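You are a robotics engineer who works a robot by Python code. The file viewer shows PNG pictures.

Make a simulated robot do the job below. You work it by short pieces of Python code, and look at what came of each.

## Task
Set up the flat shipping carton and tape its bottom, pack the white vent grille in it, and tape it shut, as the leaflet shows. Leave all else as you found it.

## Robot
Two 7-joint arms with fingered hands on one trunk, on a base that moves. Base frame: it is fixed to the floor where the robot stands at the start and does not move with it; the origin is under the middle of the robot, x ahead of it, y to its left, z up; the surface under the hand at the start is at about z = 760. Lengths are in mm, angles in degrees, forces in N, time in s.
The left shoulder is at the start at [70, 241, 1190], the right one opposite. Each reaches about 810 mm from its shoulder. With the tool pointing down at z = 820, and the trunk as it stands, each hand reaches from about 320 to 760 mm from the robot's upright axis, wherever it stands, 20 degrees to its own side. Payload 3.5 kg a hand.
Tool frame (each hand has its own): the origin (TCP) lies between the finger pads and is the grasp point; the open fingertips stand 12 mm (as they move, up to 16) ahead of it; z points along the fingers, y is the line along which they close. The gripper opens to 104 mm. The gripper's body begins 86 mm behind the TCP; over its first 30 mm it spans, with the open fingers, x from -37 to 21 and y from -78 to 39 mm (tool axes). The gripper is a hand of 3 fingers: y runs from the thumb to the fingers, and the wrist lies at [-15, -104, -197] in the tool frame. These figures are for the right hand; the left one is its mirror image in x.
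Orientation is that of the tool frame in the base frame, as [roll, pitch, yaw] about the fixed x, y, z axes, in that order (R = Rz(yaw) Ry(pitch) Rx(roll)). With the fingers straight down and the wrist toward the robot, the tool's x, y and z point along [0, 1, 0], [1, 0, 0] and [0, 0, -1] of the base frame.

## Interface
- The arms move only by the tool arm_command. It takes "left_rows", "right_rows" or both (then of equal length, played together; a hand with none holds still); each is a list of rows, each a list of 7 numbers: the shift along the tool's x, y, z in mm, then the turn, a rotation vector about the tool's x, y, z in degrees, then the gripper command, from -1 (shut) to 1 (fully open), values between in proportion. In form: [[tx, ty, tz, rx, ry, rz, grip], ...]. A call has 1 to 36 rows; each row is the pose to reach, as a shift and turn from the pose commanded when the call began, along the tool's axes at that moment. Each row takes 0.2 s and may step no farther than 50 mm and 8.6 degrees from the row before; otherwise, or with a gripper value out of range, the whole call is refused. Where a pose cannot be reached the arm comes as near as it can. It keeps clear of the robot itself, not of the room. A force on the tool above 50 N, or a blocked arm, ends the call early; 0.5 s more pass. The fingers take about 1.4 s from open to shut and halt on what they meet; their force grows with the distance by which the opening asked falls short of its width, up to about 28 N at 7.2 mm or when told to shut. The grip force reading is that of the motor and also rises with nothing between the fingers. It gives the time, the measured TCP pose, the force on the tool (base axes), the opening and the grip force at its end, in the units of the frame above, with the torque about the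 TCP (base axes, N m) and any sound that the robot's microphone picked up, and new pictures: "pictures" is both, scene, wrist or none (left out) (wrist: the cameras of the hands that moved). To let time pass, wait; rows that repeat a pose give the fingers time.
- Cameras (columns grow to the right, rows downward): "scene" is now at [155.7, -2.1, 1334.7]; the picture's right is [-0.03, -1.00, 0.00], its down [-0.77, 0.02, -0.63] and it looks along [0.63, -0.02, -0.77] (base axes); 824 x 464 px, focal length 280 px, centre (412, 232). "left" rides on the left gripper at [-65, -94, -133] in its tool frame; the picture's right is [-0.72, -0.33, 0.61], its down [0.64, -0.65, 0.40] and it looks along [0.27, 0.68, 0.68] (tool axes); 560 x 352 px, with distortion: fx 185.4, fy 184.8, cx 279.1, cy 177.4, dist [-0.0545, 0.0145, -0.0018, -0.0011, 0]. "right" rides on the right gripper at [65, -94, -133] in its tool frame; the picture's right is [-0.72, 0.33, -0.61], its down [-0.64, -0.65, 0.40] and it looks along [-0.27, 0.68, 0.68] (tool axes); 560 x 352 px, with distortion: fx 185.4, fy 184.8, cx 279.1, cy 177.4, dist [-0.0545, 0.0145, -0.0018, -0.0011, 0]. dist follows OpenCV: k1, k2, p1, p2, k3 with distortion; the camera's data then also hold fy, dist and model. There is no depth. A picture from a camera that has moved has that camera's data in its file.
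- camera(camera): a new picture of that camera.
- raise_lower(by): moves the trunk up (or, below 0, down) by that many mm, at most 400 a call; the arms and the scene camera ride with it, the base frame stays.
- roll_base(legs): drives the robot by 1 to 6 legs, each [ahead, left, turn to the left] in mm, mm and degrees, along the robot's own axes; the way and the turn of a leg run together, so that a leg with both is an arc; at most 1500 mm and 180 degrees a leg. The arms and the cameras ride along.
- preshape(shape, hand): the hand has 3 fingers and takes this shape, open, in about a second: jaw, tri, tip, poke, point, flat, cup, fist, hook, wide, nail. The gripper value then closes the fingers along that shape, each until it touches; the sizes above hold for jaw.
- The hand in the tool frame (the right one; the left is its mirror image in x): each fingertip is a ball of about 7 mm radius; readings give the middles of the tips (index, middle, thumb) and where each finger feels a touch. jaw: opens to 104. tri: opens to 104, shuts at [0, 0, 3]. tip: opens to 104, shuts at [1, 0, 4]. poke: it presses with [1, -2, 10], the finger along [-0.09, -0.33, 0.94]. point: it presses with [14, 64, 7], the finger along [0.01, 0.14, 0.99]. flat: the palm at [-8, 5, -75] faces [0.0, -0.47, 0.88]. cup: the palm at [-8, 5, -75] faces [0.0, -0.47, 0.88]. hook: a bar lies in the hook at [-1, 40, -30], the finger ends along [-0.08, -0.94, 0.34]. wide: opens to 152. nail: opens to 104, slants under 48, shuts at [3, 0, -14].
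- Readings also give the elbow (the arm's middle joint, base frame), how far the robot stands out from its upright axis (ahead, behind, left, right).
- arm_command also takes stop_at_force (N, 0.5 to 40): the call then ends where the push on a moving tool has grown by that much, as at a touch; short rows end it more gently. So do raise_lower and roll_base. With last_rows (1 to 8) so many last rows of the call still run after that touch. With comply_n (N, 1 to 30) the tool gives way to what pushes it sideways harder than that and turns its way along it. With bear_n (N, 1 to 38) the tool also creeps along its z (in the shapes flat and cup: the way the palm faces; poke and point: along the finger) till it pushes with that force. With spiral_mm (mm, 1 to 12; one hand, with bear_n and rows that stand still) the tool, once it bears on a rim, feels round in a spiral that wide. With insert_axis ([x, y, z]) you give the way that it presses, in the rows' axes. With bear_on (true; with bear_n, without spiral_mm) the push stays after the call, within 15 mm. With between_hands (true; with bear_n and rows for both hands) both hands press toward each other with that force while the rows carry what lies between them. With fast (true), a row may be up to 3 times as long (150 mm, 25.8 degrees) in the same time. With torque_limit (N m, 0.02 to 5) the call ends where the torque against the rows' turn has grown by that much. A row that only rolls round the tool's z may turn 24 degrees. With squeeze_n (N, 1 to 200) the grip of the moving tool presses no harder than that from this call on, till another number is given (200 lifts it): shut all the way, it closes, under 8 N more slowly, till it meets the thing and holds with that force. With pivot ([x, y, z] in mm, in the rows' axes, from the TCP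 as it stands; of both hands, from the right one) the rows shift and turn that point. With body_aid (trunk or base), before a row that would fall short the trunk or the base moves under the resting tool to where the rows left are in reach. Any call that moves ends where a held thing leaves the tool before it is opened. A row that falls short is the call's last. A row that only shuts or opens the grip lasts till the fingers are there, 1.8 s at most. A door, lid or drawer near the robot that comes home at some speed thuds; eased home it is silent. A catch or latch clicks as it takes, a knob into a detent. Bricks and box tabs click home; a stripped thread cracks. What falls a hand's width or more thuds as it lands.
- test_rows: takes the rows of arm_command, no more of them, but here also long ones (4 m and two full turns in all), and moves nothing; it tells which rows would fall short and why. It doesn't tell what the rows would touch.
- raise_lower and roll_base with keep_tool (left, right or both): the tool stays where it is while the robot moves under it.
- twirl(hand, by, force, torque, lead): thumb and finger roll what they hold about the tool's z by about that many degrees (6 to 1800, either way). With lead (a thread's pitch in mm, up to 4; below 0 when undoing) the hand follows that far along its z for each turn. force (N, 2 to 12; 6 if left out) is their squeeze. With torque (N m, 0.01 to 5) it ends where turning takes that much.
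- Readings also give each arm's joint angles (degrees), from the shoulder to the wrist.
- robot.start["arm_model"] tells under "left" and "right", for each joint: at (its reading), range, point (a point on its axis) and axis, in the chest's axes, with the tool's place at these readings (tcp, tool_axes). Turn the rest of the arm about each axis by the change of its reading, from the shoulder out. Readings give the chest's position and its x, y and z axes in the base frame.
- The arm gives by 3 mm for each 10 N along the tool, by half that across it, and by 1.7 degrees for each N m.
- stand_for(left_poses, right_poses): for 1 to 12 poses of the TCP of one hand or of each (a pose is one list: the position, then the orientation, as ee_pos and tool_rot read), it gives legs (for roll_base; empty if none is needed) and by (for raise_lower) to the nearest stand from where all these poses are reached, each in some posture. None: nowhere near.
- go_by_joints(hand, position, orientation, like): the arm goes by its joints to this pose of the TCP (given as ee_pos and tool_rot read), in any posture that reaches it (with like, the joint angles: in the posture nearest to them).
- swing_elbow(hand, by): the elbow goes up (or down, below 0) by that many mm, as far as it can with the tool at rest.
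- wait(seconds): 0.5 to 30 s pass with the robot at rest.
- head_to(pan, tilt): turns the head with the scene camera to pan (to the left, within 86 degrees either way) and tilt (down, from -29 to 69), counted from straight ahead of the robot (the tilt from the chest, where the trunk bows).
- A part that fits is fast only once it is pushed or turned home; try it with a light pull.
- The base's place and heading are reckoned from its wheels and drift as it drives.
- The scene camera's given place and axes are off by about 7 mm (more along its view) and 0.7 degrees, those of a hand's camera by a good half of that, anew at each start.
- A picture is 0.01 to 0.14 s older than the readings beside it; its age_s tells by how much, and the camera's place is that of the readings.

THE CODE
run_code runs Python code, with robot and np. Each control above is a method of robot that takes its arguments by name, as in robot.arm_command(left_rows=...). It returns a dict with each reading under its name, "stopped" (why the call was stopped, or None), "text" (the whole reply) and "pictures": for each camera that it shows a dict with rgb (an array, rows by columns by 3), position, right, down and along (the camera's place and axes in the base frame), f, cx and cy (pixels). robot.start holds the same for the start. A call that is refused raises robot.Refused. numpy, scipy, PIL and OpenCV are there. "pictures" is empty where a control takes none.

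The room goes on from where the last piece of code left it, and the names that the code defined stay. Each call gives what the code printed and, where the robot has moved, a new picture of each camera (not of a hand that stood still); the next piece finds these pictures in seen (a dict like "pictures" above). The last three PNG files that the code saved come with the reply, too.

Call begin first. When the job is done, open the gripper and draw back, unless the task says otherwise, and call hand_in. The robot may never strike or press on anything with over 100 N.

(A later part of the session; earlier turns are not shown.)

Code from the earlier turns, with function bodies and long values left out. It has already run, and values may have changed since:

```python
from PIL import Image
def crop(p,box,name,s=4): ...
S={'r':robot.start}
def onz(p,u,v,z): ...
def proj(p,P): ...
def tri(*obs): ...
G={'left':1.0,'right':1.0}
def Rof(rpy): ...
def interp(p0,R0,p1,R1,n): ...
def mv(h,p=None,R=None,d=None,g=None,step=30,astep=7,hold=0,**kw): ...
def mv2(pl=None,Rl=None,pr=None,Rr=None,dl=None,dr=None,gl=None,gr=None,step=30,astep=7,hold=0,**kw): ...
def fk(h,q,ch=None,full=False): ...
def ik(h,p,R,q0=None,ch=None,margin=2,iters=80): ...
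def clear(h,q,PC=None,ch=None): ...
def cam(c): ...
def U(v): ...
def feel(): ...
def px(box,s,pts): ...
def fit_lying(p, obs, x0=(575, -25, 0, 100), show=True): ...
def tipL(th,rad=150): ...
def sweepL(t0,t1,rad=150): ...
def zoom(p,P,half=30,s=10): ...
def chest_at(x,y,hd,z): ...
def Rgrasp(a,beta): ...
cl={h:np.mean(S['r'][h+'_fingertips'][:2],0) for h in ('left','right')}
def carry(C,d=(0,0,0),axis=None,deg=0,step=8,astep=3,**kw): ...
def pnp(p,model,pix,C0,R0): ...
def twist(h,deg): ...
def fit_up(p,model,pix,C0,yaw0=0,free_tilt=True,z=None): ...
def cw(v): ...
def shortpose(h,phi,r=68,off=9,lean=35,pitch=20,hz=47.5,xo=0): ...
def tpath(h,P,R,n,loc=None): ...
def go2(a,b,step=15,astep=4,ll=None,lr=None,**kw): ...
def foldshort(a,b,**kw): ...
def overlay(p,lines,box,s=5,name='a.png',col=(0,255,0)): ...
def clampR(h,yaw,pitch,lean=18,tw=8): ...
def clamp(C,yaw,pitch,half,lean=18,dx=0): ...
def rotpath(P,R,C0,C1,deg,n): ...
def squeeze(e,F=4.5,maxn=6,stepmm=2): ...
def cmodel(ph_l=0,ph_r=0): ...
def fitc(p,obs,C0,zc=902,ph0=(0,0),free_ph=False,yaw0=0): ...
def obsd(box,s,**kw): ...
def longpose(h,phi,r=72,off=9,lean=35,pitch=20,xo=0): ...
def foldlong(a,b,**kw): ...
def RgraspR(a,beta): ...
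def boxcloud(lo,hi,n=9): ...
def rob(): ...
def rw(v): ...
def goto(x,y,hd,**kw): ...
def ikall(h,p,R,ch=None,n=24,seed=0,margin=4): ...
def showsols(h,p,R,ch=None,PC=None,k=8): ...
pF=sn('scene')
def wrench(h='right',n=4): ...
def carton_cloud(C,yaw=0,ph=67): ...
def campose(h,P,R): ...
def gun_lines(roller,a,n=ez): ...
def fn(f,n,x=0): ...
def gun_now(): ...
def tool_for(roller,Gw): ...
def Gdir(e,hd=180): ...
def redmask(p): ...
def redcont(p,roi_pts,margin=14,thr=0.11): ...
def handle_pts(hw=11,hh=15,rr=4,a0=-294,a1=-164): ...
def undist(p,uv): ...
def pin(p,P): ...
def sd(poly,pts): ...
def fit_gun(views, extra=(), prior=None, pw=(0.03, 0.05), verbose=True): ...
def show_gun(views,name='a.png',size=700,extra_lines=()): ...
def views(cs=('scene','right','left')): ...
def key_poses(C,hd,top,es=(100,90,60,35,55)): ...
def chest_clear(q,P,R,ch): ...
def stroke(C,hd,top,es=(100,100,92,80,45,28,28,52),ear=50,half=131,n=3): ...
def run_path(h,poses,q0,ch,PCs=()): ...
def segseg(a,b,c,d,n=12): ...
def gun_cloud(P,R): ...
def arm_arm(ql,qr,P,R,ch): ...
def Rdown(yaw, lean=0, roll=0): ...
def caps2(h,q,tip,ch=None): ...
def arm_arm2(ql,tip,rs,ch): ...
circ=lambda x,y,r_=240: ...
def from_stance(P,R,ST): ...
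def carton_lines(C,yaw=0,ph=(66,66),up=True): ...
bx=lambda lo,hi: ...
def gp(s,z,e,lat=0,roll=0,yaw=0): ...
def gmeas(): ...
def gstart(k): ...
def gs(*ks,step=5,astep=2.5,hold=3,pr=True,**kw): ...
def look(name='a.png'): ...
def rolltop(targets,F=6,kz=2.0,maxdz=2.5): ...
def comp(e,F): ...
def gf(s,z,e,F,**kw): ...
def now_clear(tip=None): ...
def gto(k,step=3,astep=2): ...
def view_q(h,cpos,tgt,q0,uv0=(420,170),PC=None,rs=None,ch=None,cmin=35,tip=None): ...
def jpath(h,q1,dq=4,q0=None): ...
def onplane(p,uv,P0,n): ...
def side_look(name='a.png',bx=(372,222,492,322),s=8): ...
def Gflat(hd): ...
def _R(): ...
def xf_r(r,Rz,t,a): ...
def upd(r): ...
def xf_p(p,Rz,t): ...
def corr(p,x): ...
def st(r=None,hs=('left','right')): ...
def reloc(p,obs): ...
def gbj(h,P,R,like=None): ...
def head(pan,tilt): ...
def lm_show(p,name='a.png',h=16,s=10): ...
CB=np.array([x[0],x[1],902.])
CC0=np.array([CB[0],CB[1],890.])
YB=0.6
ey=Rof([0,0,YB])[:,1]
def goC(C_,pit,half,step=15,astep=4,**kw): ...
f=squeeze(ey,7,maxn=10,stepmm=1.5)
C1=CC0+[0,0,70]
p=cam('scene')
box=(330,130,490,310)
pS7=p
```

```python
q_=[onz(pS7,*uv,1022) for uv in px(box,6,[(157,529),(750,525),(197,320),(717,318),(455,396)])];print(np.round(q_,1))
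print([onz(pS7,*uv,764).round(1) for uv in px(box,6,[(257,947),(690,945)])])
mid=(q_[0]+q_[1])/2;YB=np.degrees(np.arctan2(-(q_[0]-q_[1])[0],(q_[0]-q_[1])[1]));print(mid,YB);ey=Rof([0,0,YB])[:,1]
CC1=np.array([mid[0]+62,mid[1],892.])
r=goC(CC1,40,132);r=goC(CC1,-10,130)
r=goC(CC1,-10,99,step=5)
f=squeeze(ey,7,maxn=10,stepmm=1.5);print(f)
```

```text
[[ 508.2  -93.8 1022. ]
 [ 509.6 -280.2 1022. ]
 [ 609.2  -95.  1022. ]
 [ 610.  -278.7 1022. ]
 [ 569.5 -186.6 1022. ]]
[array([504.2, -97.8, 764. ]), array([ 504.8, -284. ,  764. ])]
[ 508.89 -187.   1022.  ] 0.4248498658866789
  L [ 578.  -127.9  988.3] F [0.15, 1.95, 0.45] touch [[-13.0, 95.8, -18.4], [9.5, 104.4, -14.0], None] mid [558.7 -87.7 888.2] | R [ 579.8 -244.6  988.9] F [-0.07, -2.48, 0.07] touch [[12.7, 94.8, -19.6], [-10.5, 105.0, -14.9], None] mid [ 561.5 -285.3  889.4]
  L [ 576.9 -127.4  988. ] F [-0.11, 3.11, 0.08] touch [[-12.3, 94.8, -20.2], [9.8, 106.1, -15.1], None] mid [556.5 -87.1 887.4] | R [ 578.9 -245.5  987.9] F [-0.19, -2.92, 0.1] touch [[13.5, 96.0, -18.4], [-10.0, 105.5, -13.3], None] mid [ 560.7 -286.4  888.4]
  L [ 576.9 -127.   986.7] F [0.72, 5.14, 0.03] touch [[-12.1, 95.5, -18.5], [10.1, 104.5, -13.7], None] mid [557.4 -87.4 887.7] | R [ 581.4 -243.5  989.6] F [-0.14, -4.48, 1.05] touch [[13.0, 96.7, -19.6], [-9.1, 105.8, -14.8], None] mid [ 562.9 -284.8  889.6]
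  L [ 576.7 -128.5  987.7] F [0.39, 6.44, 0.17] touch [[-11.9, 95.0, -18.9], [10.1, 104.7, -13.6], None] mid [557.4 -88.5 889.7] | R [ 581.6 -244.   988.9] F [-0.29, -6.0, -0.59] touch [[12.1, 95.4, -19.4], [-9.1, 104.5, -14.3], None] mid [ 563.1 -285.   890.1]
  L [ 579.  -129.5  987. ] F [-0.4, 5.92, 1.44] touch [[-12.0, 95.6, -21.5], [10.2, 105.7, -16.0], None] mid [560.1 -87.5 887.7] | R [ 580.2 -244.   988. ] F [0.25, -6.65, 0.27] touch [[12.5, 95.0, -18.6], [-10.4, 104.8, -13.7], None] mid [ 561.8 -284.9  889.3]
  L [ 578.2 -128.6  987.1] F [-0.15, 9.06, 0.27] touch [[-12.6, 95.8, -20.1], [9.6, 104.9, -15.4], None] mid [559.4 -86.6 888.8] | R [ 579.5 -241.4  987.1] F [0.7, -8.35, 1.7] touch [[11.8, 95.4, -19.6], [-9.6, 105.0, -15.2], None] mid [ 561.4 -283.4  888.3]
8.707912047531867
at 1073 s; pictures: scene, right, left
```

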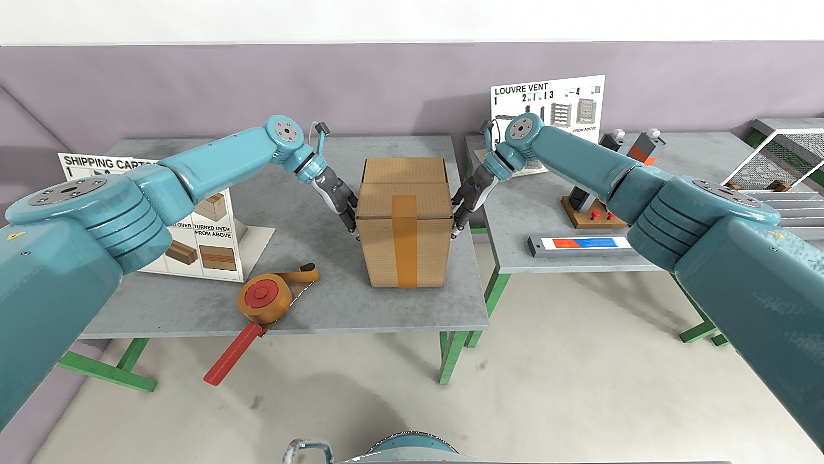

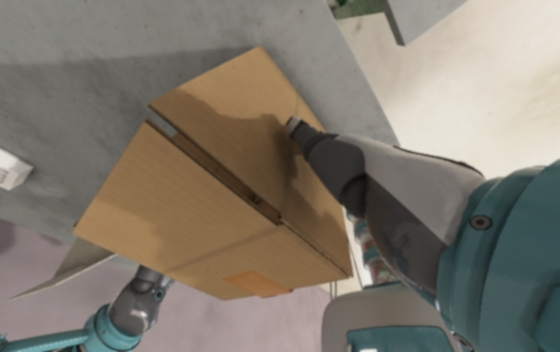

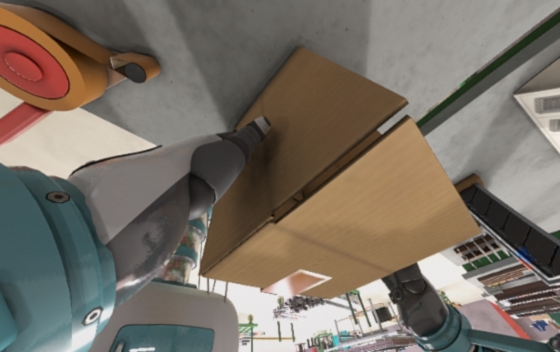

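```python
r=carry(CC1,d=(0,-14,32));feel()
C1=CC1+[0,-14,32]
r=carry(C1,axis=-ey,deg=45);feel()
r=carry(C1,axis=-ey,deg=45);feel()
r=carry(C1,d=(0,0,-88));feel();st()
p=cam('scene');box=(330,130,490,320);crop(p,box,'a.png',5)
```

```text
L [ 578.9 -142.6 1017.5] F [-0.17, 8.68, -1.01] touch [[-11.7, 95.5, -21.0], [9.5, 105.6, -15.8], None] mid [558.7 -99.8 918.5] | R [ 579.8 -255.3 1018.2] F [0.27, -8.95, -0.92] touch [[12.3, 94.4, -18.2], [-10.1, 104.3, -12.2], None] mid [ 561.6 -294.6  920.6]
  L [ 510.1 -143.2  996.9] F [-0.19, 7.33, -0.92] touch [[-12.8, 94.6, -18.3], [11.0, 104.8, -14.5], None] mid [ 565.4 -101.3  913.9] | R [ 510.6 -256.1  997.7] F [-0.01, -6.91, -0.49] touch [[12.5, 96.5, -19.9], [-11.0, 106.0, -16.5], None] mid [ 566.8 -298.3  913.7]
  L [ 477.2 -144.1  934.7] F [-0.21, 8.53, -0.42] touch [[-12.2, 94.7, -20.0], [10.4, 104.3, -14.8], None] mid [ 574.6 -100.5  915.8] | R [ 475.8 -255.8  931.7] F [0.04, -8.27, -0.98] touch [[11.9, 95.6, -18.6], [-10.0, 105.0, -15.4], None] mid [ 573.9 -296.8  910.8]
  L [ 478.8 -145.9  846.6] F [-0.2, 8.95, -0.98] touch [[-11.9, 94.0, -18.7], [9.6, 104.3, -15.3], None] mid [ 575.4 -103.5  825.7] | R [ 475.7 -257.4  845.1] F [0.14, -9.26, -0.36] touch [[12.4, 94.8, -19.9], [-9.7, 105.3, -15.4], None] mid [ 574.  -299.5  825.5]
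L [478.8, -145.9, 846.6] [-135.6, 80.3, 147.02] F [-0.2, 8.95, -0.98] T [0.11, 0.05, 0.82] w 95.9 gf 0.1 q [10, 24, -39, 82, -22, 12, 134] touch [[-11.9, 94.0, -18.7], [9.6, 104.3, -15.3], None]
R [475.7, -257.4, 845.1] [-136.5, -80.4, 34.82] F [0.14, -9.26, -0.36] T [-0.05, -0.03, -0.85] w 0.0 gf 0.0 q [10, 27, -40, 83, -13, 12, 128] touch [[12.4, 94.8, -19.9], [-9.7, 105.3, -15.4], None]
at 1087 s; pictures: scene, right, left, a.png
```

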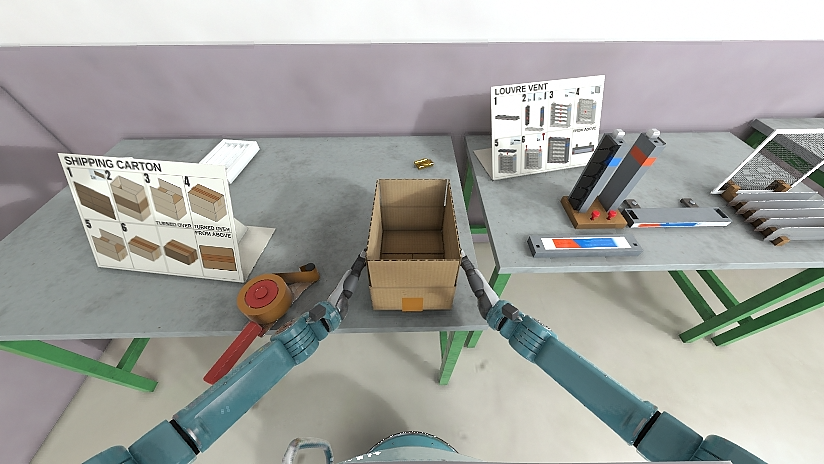

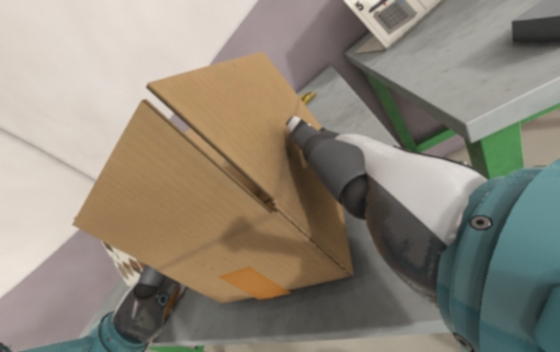

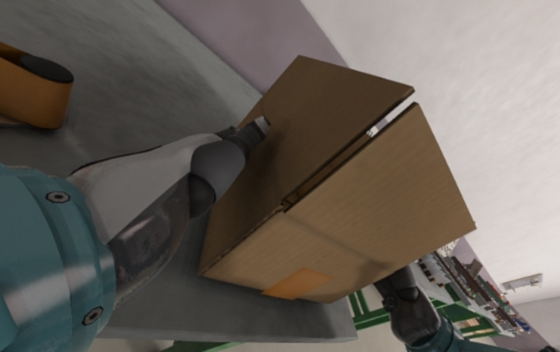

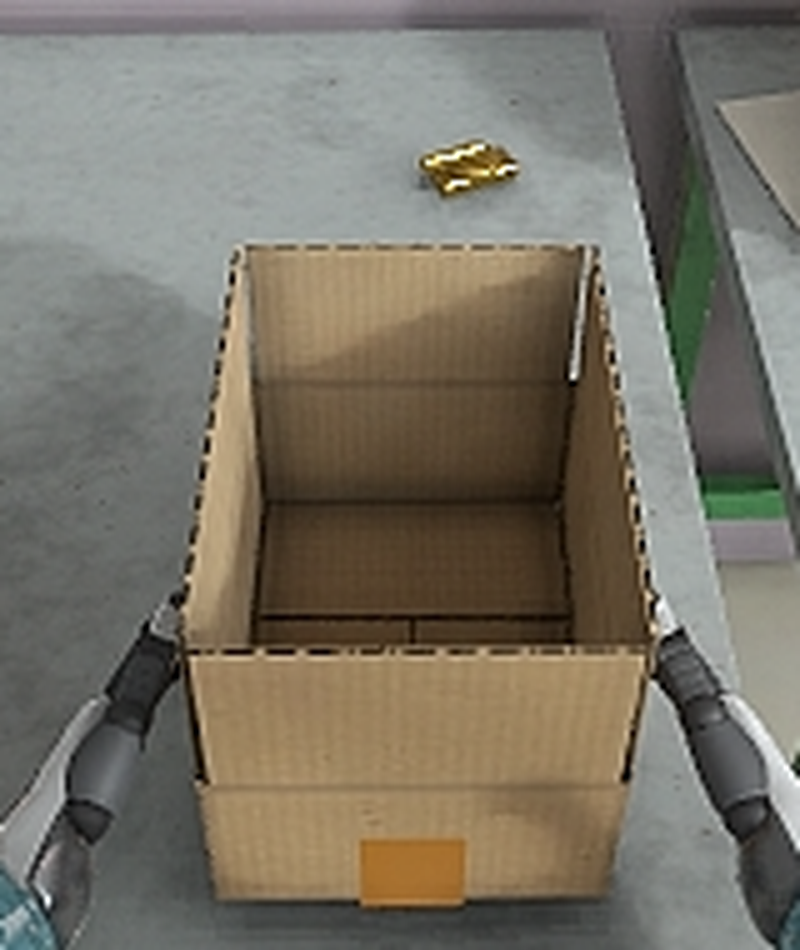

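```python
for k in range(8):
    r=carry(C1,d=(0,0,-2.5));r=feel()
    if r['left_mean force'][2]+r['right_mean force'][2]>0.3: break
r=mv2(dl=8*ey,dr=-8*ey,step=2,quiet=True);r=mv2(dl=14*ey,dr=-14*ey,step=8,quiet=True)
r=mv2(dl=[0,10,90],dr=[0,-10,90],step=15,quiet=True)
r=goC([520,-200,1040],35,160,step=20,astep=5);st()
p=head(35,42);pS8=p
uv=proj(p,[1050,500,780])[0];box=(int(uv[0]-50),int(uv[1]-35),int(uv[0]+50),int(uv[1]+35));crop(p,box,'a.png',10);print(box)
uv=proj(pF,[1050,500,780])[0];boxF=(int(uv[0]-70),int(uv[1]-50),int(uv[0]+70),int(uv[1]+50));crop(pF,boxF,'b.png',8);print(boxF)
```

```text
L [ 477.3 -145.4  842.2] F [0.0, 8.52, -1.01] touch [[-12.5, 95.1, -19.9], [9.9, 104.7, -14.5], None] mid [ 573.7 -101.   821.3] | R [ 477.1 -256.2  843.1] F [0.2, -8.12, -0.21] touch [[12.0, 95.5, -19.5], [-10.3, 105.4, -15.8], None] mid [ 575.1 -297.9  822.7]
  L [ 478.2 -145.6  841.6] F [0.11, 8.55, -1.05] touch [[-12.2, 94.7, -18.7], [10.0, 104.9, -15.1], None] mid [ 575.1 -102.2  820.8] | R [ 477.2 -255.2  840.6] F [-0.31, -8.38, -0.08] touch [[12.3, 95.2, -19.9], [-9.7, 106.1, -14.6], None] mid [ 575.3 -297.6  820.5]
  L [ 477.5 -144.1  837.5] F [-0.22, 8.37, -0.82] touch [[-11.9, 95.0, -19.4], [10.2, 105.4, -14.6], None] mid [574.3 -99.6 816.5] | R [ 477.8 -255.8  838.4] F [0.28, -8.45, -0.36] touch [[11.9, 94.3, -18.9], [-9.6, 104.7, -14.7], None] mid [ 575.8 -296.9  818.1]
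  L [ 477.6 -144.7  835.3] F [0.27, 8.67, 0.18] touch [[-11.5, 95.0, -19.4], [10.1, 103.5, -14.2], None] mid [ 574.9 -101.6  814.6] | R [ 477.4 -257.7  836.7] F [0.27, -8.9, 0.84] touch [[12.1, 93.0, -16.5], [-10.1, 104.5, -12.9], None] mid [ 573.5 -298.5  816.5]
L [458.6, -78.4, 1111.6] [-105.8, 37.0, 170.72] F [0.38, 0.23, -0.4] T [-0.04, -0.01, -0.02] w 95.9 gf 0.1 q [86, 68, -86, 124, 91, -38, 121] touch None
R [456.7, -324.3, 1113.2] [-105.7, -37.0, 9.92] F [0.44, -0.47, 1.2] T [0.04, -0.02, 0.03] w 95.8 gf 0.0 q [89, 70, -90, 125, 95, -37, 117] touch None
(360, 137, 460, 207)
(285, 161, 425, 261)
at 1101 s; pictures: scene, right, left, a.png, b.png
```

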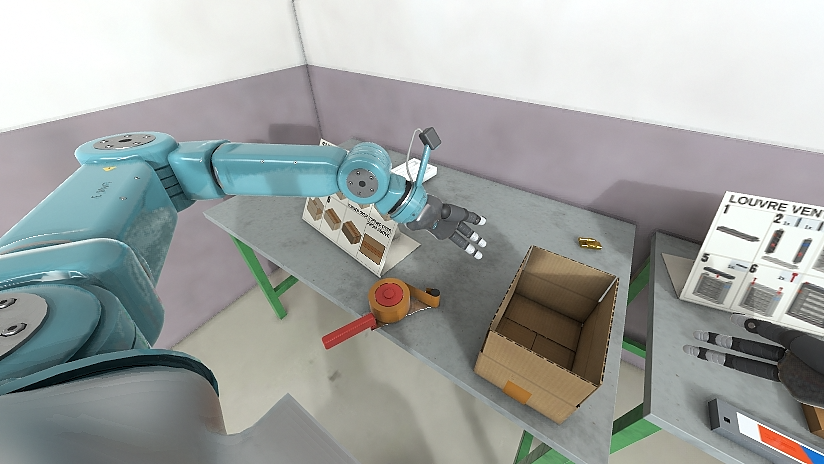

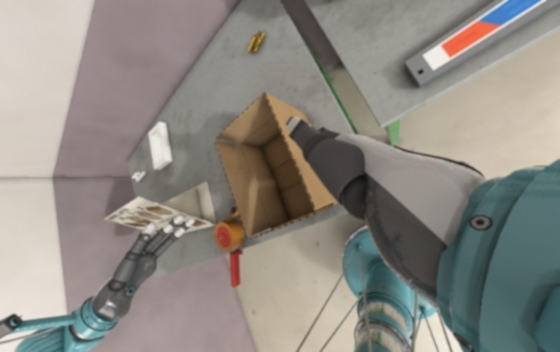

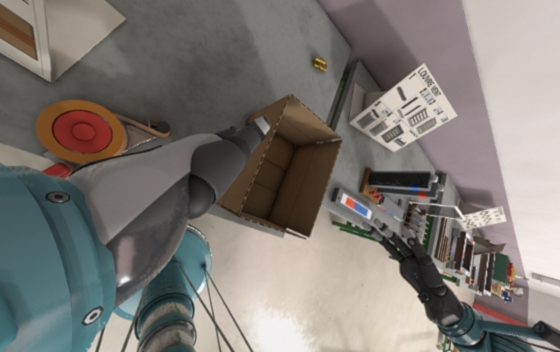

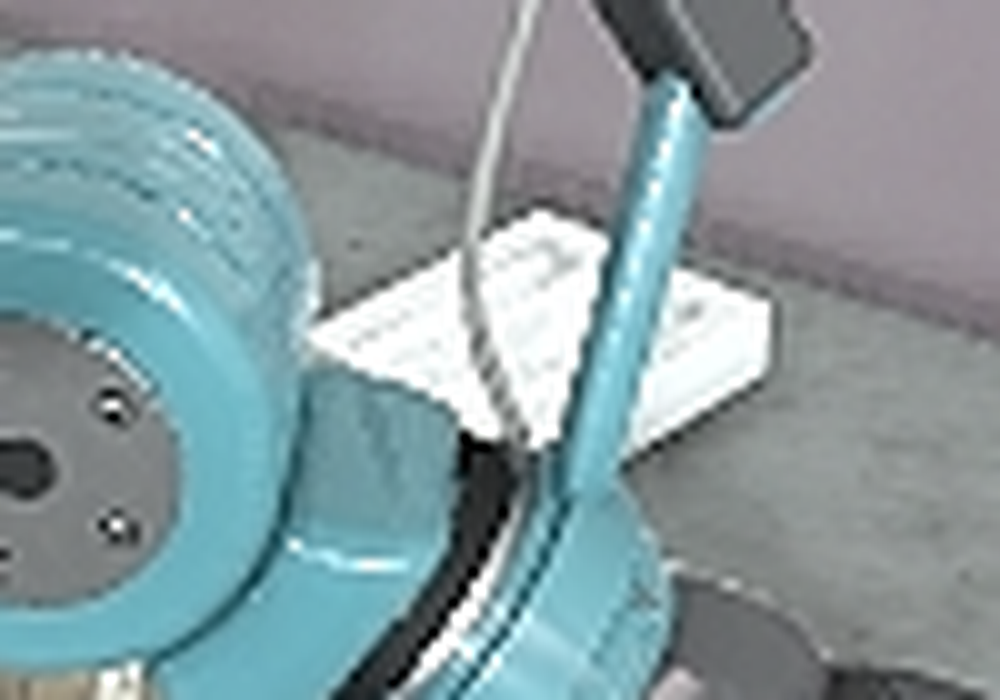

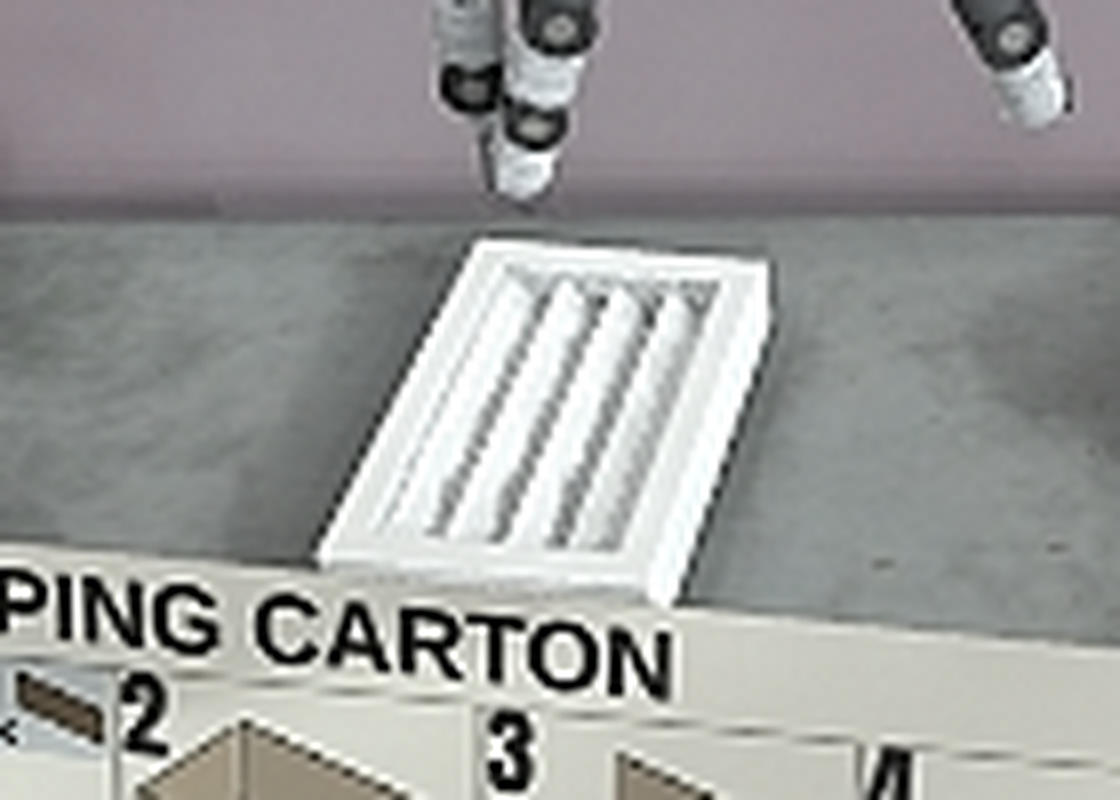

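```python
for z in (788,):
    print([onz(pF,*uv,z).round() for uv in px(boxF,8,[(476,238),(768,261),(652,582),(317,556),(505,264),(722,282),(617,550),(378,530)])])
print(tri((pF,*px(boxF,8,[(768,261)])[0]),(pS8,*px(box,10,[(770,300)])[0])),tri((pF,*px(boxF,8,[(476,238)])[0]),(pS8,*px(box,10,[(540,208)])[0])))
for stn in ((185,500,30),(185,520,45),(185,560,45)):
  for z in (1200,1260):
    ch=chest_at(*stn,z)
    for lean in (0,15):
        P=np.array([945,513,782.]);R=Rdown(-6,lean);best=None
        for q0 in ([80,30,-90,40,80,-50,0],[70,60,-60,50,60,-50,0]):
            q,e=ik('right',P,R,q0,ch,margin=4)
            if e<1 and (best is None or clear('right',q,ch=ch)>best[0]): best=(clear('right',q,ch=ch),q.round(),fk('right',q,ch,True)[2][3].round())
        print(stn,z,lean,best)
```

```text
[array([1163.,  563.,  788.]), array([1149.,  421.,  788.]), array([932., 446., 788.]), array([944., 586., 788.]), array([1143.,  546.,  788.]), array([1132.,  441.,  788.]), array([950., 463., 788.]), array([960., 564., 788.])]
(array([1142.3,  419.6,  793.9]), [0.9, 0.9]) (array([1166.8,  564. ,  786.9]), [1.2, 1.2])
(185, 500, 30) 1200 0 ((-10, 'fore'), array([ 77.,  31., -97.,  49.,  48., -49.,  77.]), array([ 651.,  338., 1097.]))
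(185, 500, 30) 1200 15 ((-42, 'fore'), array([ 70.,  35., -93.,  61.,  18., -55.,  99.]), array([ 643.,  316., 1075.]))
(185, 500, 30) 1260 0 None
(185, 500, 30) 1260 15 ((-44, 'fore'), array([ 55.,  19., -62.,  32.,  -2., -41.,  86.]), array([ 591.,  372., 1078.]))
(185, 520, 45) 1200 0 ((18, 'fore'), array([ 71.,  63., -94.,  74.,  41., -51.,  90.]), array([ 687.,  322., 1121.]))
(185, 520, 45) 1200 15 ((-13, 'fore'), array([ 63.,  63., -91.,  82.,  15., -58., 110.]), array([ 679.,  313., 1104.]))
(185, 520, 45) 1260 0 ((19, 'fore'), array([ 62.,  52., -94.,  56.,  42., -42.,  89.]), array([ 672.,  356., 1144.]))
(185, 520, 45) 1260 15 ((-18, 'fore'), array([ 55.,  53., -89.,  64.,  11., -51., 113.]), array([ 661.,  342., 1124.]))
(185, 560, 45) 1200 0 ((18, 'fore'), array([ 69.,  68., -94.,  76.,  41., -47.,  89.]), array([ 680.,  334., 1129.]))
(185, 560, 45) 1200 15 ((-14, 'fore'), array([ 61.,  69., -91.,  84.,  13., -55., 112.]), array([ 673.,  326., 1115.]))
(185, 560, 45) 1260 0 ((20, 'fore'), array([ 61.,  58., -94.,  60.,  41., -39.,  90.]), array([ 670.,  366., 1151.]))
(185, 560, 45) 1260 15 ((-18, 'fore'), array([ 52.,  58., -88.,  68.,   9., -48., 115.]), array([ 659.,  354., 1132.]))
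at 1101 s; pictures: none, as the robot has not moved
```

```python
rng=np.random.default_rng(3);out=[]
for stn in ((190,500,45),(190,520,60),(190,560,55),(190,480,60),(190,600,60)):
  for z in (1220,1280):
    ch=chest_at(*stn,z);best=None
    for lean in (0,-10):
        P=np.array([948,513,781.]);R=Rdown(-6,lean);b=None
        for k in range(8):
            q,e=ik('right',P,R,[rng.uniform(60,110),rng.uniform(40,80),rng.uniform(-145,-90),55,rng.uniform(40,110),-45,rng.uniform(40,100)],ch,margin=6,iters=40)
            if e<1:
                c=clear('right',q,ch=ch)
                if b is None or c>b[0]: b=(c,q.round(),fk('right',q,ch,True)[2][3].round())
        print(stn,z,lean,b)
```

```text
(190, 500, 45) 1220 0 ((43, 'fore'), array([  91.,   50., -137.,   67.,   53.,  -38.,  106.]), array([ 705.,  366., 1176.]))
(190, 500, 45) 1220 -10 ((60, 'fore'), array([  91.,   47., -139.,   56.,   85.,  -33.,   78.]), array([ 705.,  381., 1175.]))
(190, 500, 45) 1280 0 ((31, 'fore'), array([  74.,   40., -131.,   46.,   60.,  -30.,  100.]), array([ 679.,  397., 1176.]))
(190, 500, 45) 1280 -10 ((35, 'fore'), array([  70.,   35., -127.,   27.,  102.,  -31.,   57.]), array([ 668.,  417., 1156.]))
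(190, 520, 60) 1220 0 ((53, 'fore'), array([  95.,   78., -141.,   81.,   39.,  -37.,  114.]), array([ 722.,  376., 1193.]))
(190, 520, 60) 1220 -10 ((74, 'fore'), array([  96.,   77., -141.,   72.,   68.,  -32.,   87.]), array([ 724.,  386., 1194.]))
(190, 520, 60) 1280 0 ((54, 'fore'), array([  77.,   65., -140.,   65.,   39.,  -27.,  127.]), array([ 719.,  424., 1215.]))
(190, 520, 60) 1280 -10 ((74, 'fore'), array([  77.,   63., -141.,   56.,   82.,  -20.,   86.]), array([ 719.,  432., 1212.]))
(190, 560, 55) 1220 0 ((48, 'fore'), array([  93.,   76., -138.,   79.,   39.,  -35.,  111.]), array([ 711.,  382., 1190.]))
(190, 560, 55) 1220 -10 ((68, 'fore'), array([  94.,   74., -138.,   70.,   70.,  -31.,   82.]), array([ 714.,  393., 1191.]))
(190, 560, 55) 1280 0 ((49, 'fore'), array([  75.,   64., -136.,   63.,   39.,  -26.,  122.]), array([ 708.,  425., 1209.]))
(190, 560, 55) 1280 -10 ((69, 'fore'), array([  75.,   61., -137.,   53.,   85.,  -20.,   78.]), array([ 709.,  437., 1206.]))
(190, 480, 60) 1220 0 ((55, 'fore'), array([  95.,   72., -141.,   78.,   43.,  -39.,  115.]), array([ 728.,  368., 1191.]))
(190, 480, 60) 1220 -10 ((72, 'fore'), array([  87.,   73., -127.,   70.,   67.,  -37.,   87.]), array([ 727.,  364., 1182.]))
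(190, 480, 60) 1280 0 ((52, 'fore'), array([  74.,   62., -131.,   62.,   44.,  -32.,  119.]), array([ 717.,  400., 1203.]))
(190, 480, 60) 1280 -10 ((72, 'fore'), array([  75.,   59., -135.,   52.,   83.,  -25.,   84.]), array([ 716.,  412., 1202.]))
(190, 600, 60) 1220 0 ((44, 'fore'), array([  85.,   90., -131.,   81.,   34.,  -31.,  110.]), array([ 701.,  401., 1194.]))
(190, 600, 60) 1220 -10 ((66, 'fore'), array([  96.,   87., -141.,   73.,   69.,  -27.,   77.]), array([ 707.,  414., 1195.]))
(190, 600, 60) 1280 0 ((51, 'fore'), array([  72.,   74., -137.,   67.,   27.,  -22.,  134.]), array([ 713.,  454., 1220.]))
(190, 600, 60) 1280 -10 ((73, 'fore'), array([  74.,   72., -141.,   57.,   84.,  -13.,   80.]), array([ 715.,  467., 1218.]))
at 1101 s; pictures: none, as the robot has not moved
```

```python
r=goto(-300,-150,0)
qL=[0,20,0,95,60,-40,0];P,R=fk('left',qL);r=gbj('left',P,R,like=qL);st(r,['left'])
r=upd(robot.preshape(shape='jaw',hand='right'));G['right']=1
STR=(190,520,60);ch=chest_at(*STR,1260)
Pw,Rw=np.array([880,500,1120.]),Rdown(-6,10)
s=showsols('right',Pw,Rw,ch,k=8)
```

```text
base [-295.3, -149.4, -0.48] None chest [-266.2, -149.6, 1259.9]
L [178.8, 67.9, 823.1] [167.4, 40.1, 88.32] F [-0.84, -0.87, 0.2] T [-0.01, -0.0, -0.01] w 95.9 gf 0.0 q [0, 22, -2, 95, 61, -38, 1] touch None
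   q [  50.   13.   52.  124.  -33. -106.  -19.] elbow [ 611.  590. 1066.] marg 9 (48, 'upper') 
   q [  -6.   58.   46.  124.   26. -111.   51.] elbow [ 652.  308. 1113.] marg 4 (33, 'upper') 
   q [ -11.   60.   48.  124.   29. -109.   54.] elbow [ 652.  296. 1126.] marg 6 (45, 'upper') 
   q [ 134.  110. -111.  124.   41.  -98.   70.] elbow [ 651.  253. 1199.] marg 17 (117, 'upper') 
   q [-62.  71.  81. 124.  44. -94.  74.] elbow [ 649.  245. 1226.] marg 4 (130, 'thumb') 
   q [ 77. 110. -69. 124.  51. -83.  84.] elbow [ 642.  238. 1293.] marg 20 (130, 'thumb') 
   q [ 60. 114. -58. 124.  53. -77.  88.] elbow [ 637.  242. 1327.] marg 20 (130, 'thumb') 
   q [ 161.   12.  128.  124.    7.  -14. -168.] elbow [ 568.  523. 1514.] marg 4 (130, 'thumb')
at 1108 s; pictures: scene, right, left
```

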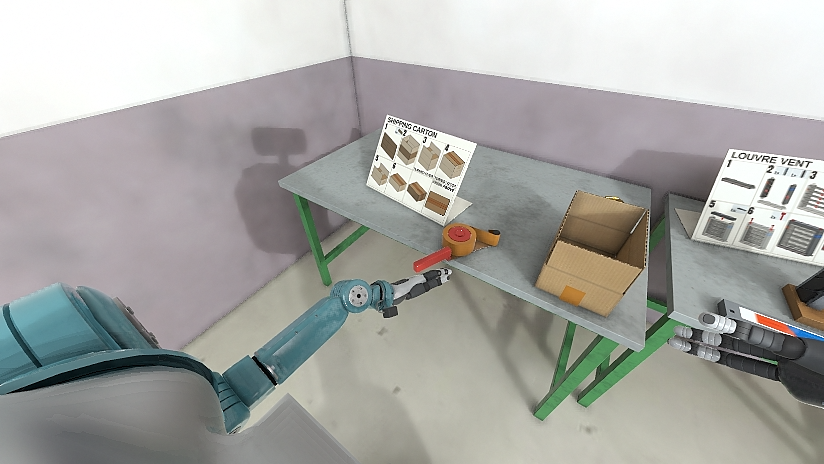

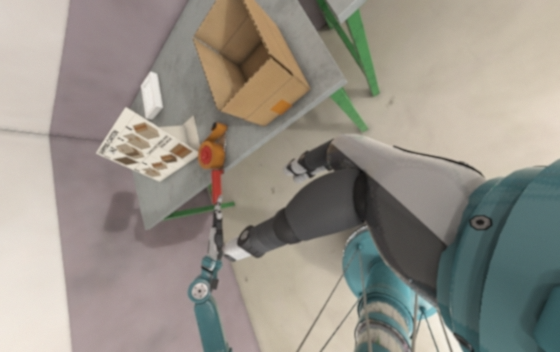

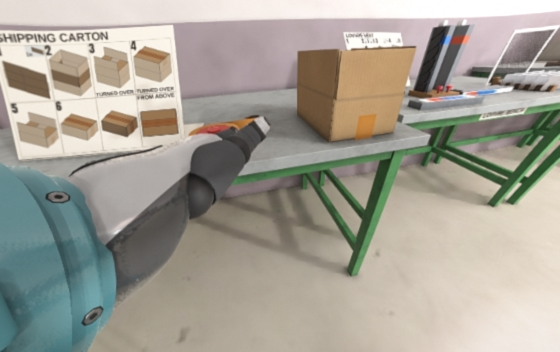

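```python
r=mv('left',d=[-70,40,230],step=30,quiet=True);st(r,['left'])
Pg_,Rg_=np.array([948,513,781.]),Rdown(-6,0)
q,e=ik('right',Pg_,Rg_,[85,70,-130,70,40,-35,115],ch);print(q.round(),clear('right',q,ch=ch))
Pw,Rw=np.array([930,505,1085.]),Rdown(-6,5)
for P,R in interp(Pg_,Rg_,Pw,Rw,8):
    q,e=ik('right',P,R,q,ch);print(P.round(),q.round(),round(e,1),clear('right',q,ch=ch),fk('right',q,ch,True)[2][3].round())
P,R=from_stance(Pw,Rw,STR);print(P.round())
```

```text
L [110.1, 109.2, 1054.7] [167.4, 40.0, 88.22] F [-1.14, 0.41, 0.0] T [-0.01, -0.02, -0.01] w 95.9 gf 0.1 q [-6, 36, 22, 136, 63, -68, 36] touch None
[  78.   71. -132.   71.   38.  -32.  120.] (53, 'fore')
[946. 512. 819.] [  86.   78. -132.   80.   38.  -38.  113.] 0.1 (64, 'fore') [ 717.  370. 1226.]
[944. 511. 857.] [  94.   85. -131.   87.   39.  -45.  106.] 0.0 (75, 'fore') [ 708.  340. 1238.]
[941. 510. 895.] [  99.   91. -127.   93.   40.  -52.   98.] 0.0 (88, 'fore') [ 697.  313. 1242.]
[939. 509. 933.] [ 104.   96. -123.   98.   41.  -59.   91.] 0.0 (106, 'fore') [ 686.  293. 1242.]
[937. 508. 971.] [ 107.   99. -118.  102.   43.  -65.   85.] 0.0 (125, 'cam') [ 676.  278. 1240.]
[ 934.  507. 1009.] [ 109.  102. -113.  105.   45.  -71.   80.] 0.0 (144, 'cam') [ 670.  269. 1239.]
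[ 932.  506. 1047.] [ 112.  103. -107.  107.   46.  -77.   75.] 0.0 (153, 'thumb') [ 666.  264. 1238.]
[ 930.  505. 1085.] [ 114.  103. -102.  108.   48.  -83.   71.] 0.0 (155, 'upper') [ 666.  264. 1238.]
[  56. -801. 1085.]
at 1111 s; pictures: scene, right, left
```

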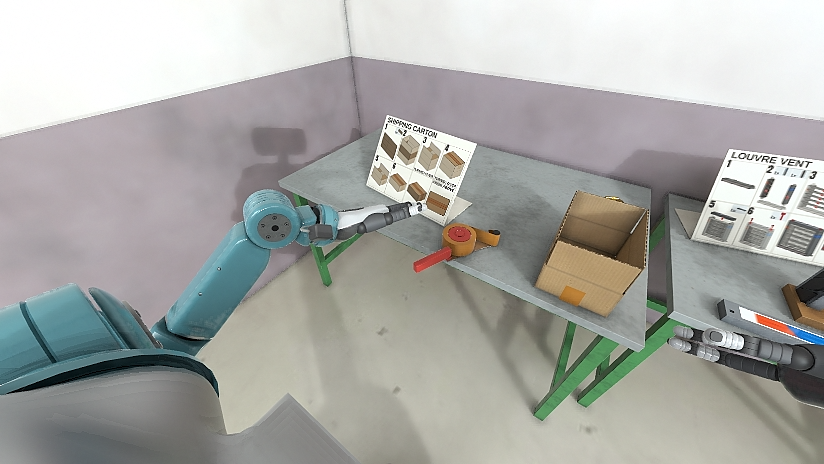

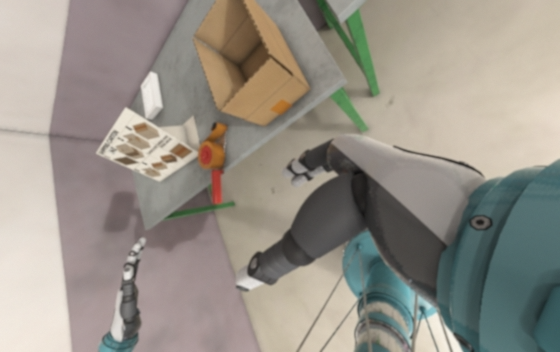

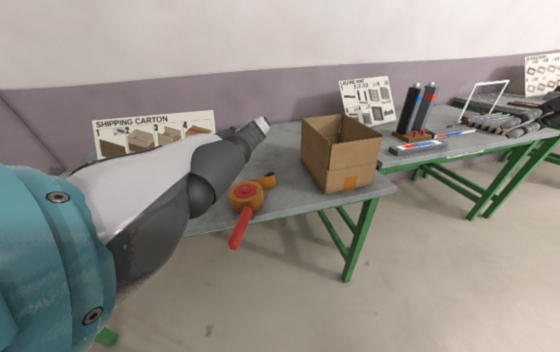

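```python
r=gbj('right',P,R,like=[95,103,-88,108,50,-80,78]);st(r,['right']);print(r['right_elbow'])
r=goto(-295,520,60)
p=head(-55,40);cv_=lm_show(p);pS9=p;print(S['r']['stands out'])
```

```text
R [56.0, -801.0, 1085.3] [175.1, -0.3, 23.32] F [0.09, 0.11, 0.1] T [-0.02, -0.01, 0.02] w 95.8 gf 0.0 q [90, 103, -82, 108, 52, -79, 75] touch None
[-286.9, -689.5, 1261.0]
base [-302.6, 499.6, 62.92] None chest [-287.7, 528.5, 1258.0]
[515.0, 240.0, 499.0, 724.0]
at 1124 s; pictures: scene, right, left, a.png
```

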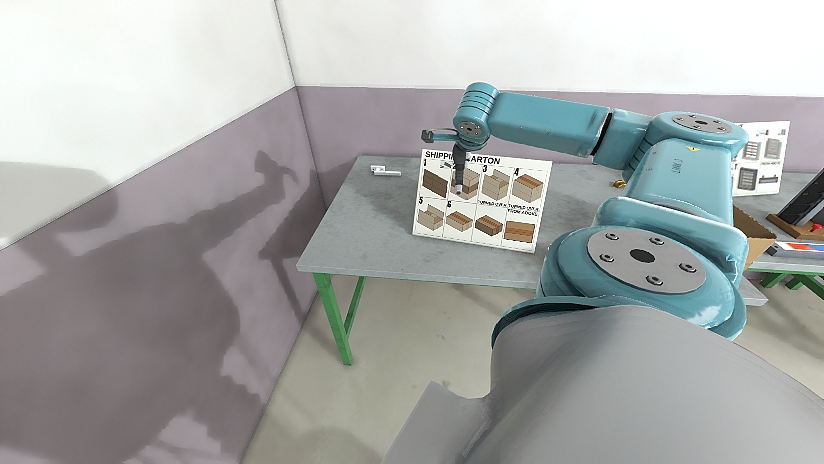

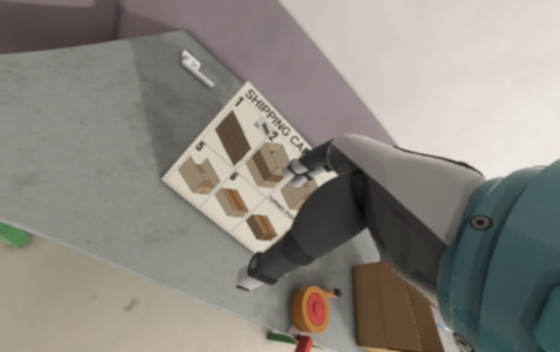

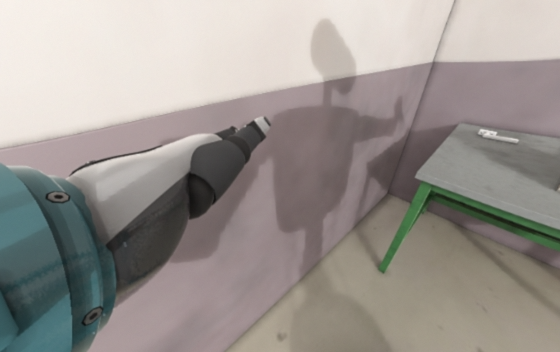

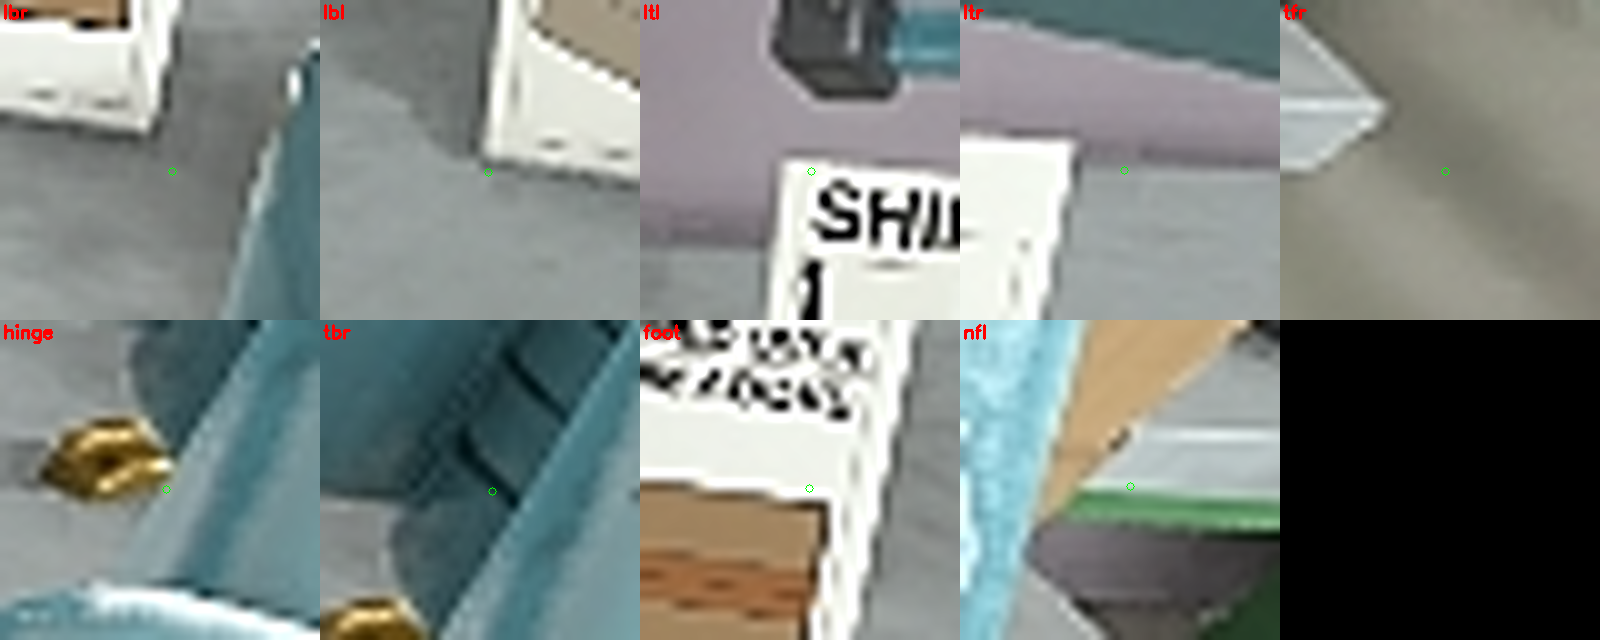

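```python
pS9=reloc(pS9,cv_(lbr=(148,134),lbl=(483,157),ltl=(783,159),ltr=(1077,142),tfr=(1387,105),hinge=(108,458)))
r=goto(60,520,60)
r=goto(182,520,60,stop_at_force=6)
p=head(-55,45);cv_=lm_show(p);pS9=p;print(S['r']['stands out']);st()
pr=cam('right');Image.fromarray(np.asarray(pr['rgb'],np.uint8)).resize((1680,1056),Image.LANCZOS).save('b.png')
```

```text
drift [-16.8    2.81  -0.82] res [ 0.1  0.8 -0.7  0.1  0.8  0.2  1.3  0.8 -2.1 -0.   1.   0.7]
base now [-312.2, 506.7, 62.1]
base [52.2, 520.4, 59.3] None chest [69.6, 547.1, 1257.8]
base [177.9, 516.8, 60.1] None chest [197.6, 544.2, 1257.4]
[515.0, 240.0, 499.0, 724.0]
L [158.4, 996.3, 1053.8] [167.4, 40.1, 148.5] F [-0.44, 0.57, 0.2] T [-0.01, -0.01, -0.02] w 95.9 gf 0.1 q [-5, 36, 22, 137, 63, -69, 36] touch None
R [919.9, 499.9, 1085.2] [175.3, -0.3, 83.7] F [0.23, -0.49, -0.4] T [-0.02, 0.01, 0.01] w 95.8 gf 0.0 q [89, 103, -82, 108, 52, -79, 75] touch None
at 1136 s; pictures: scene, right, left, a.png, b.png
```

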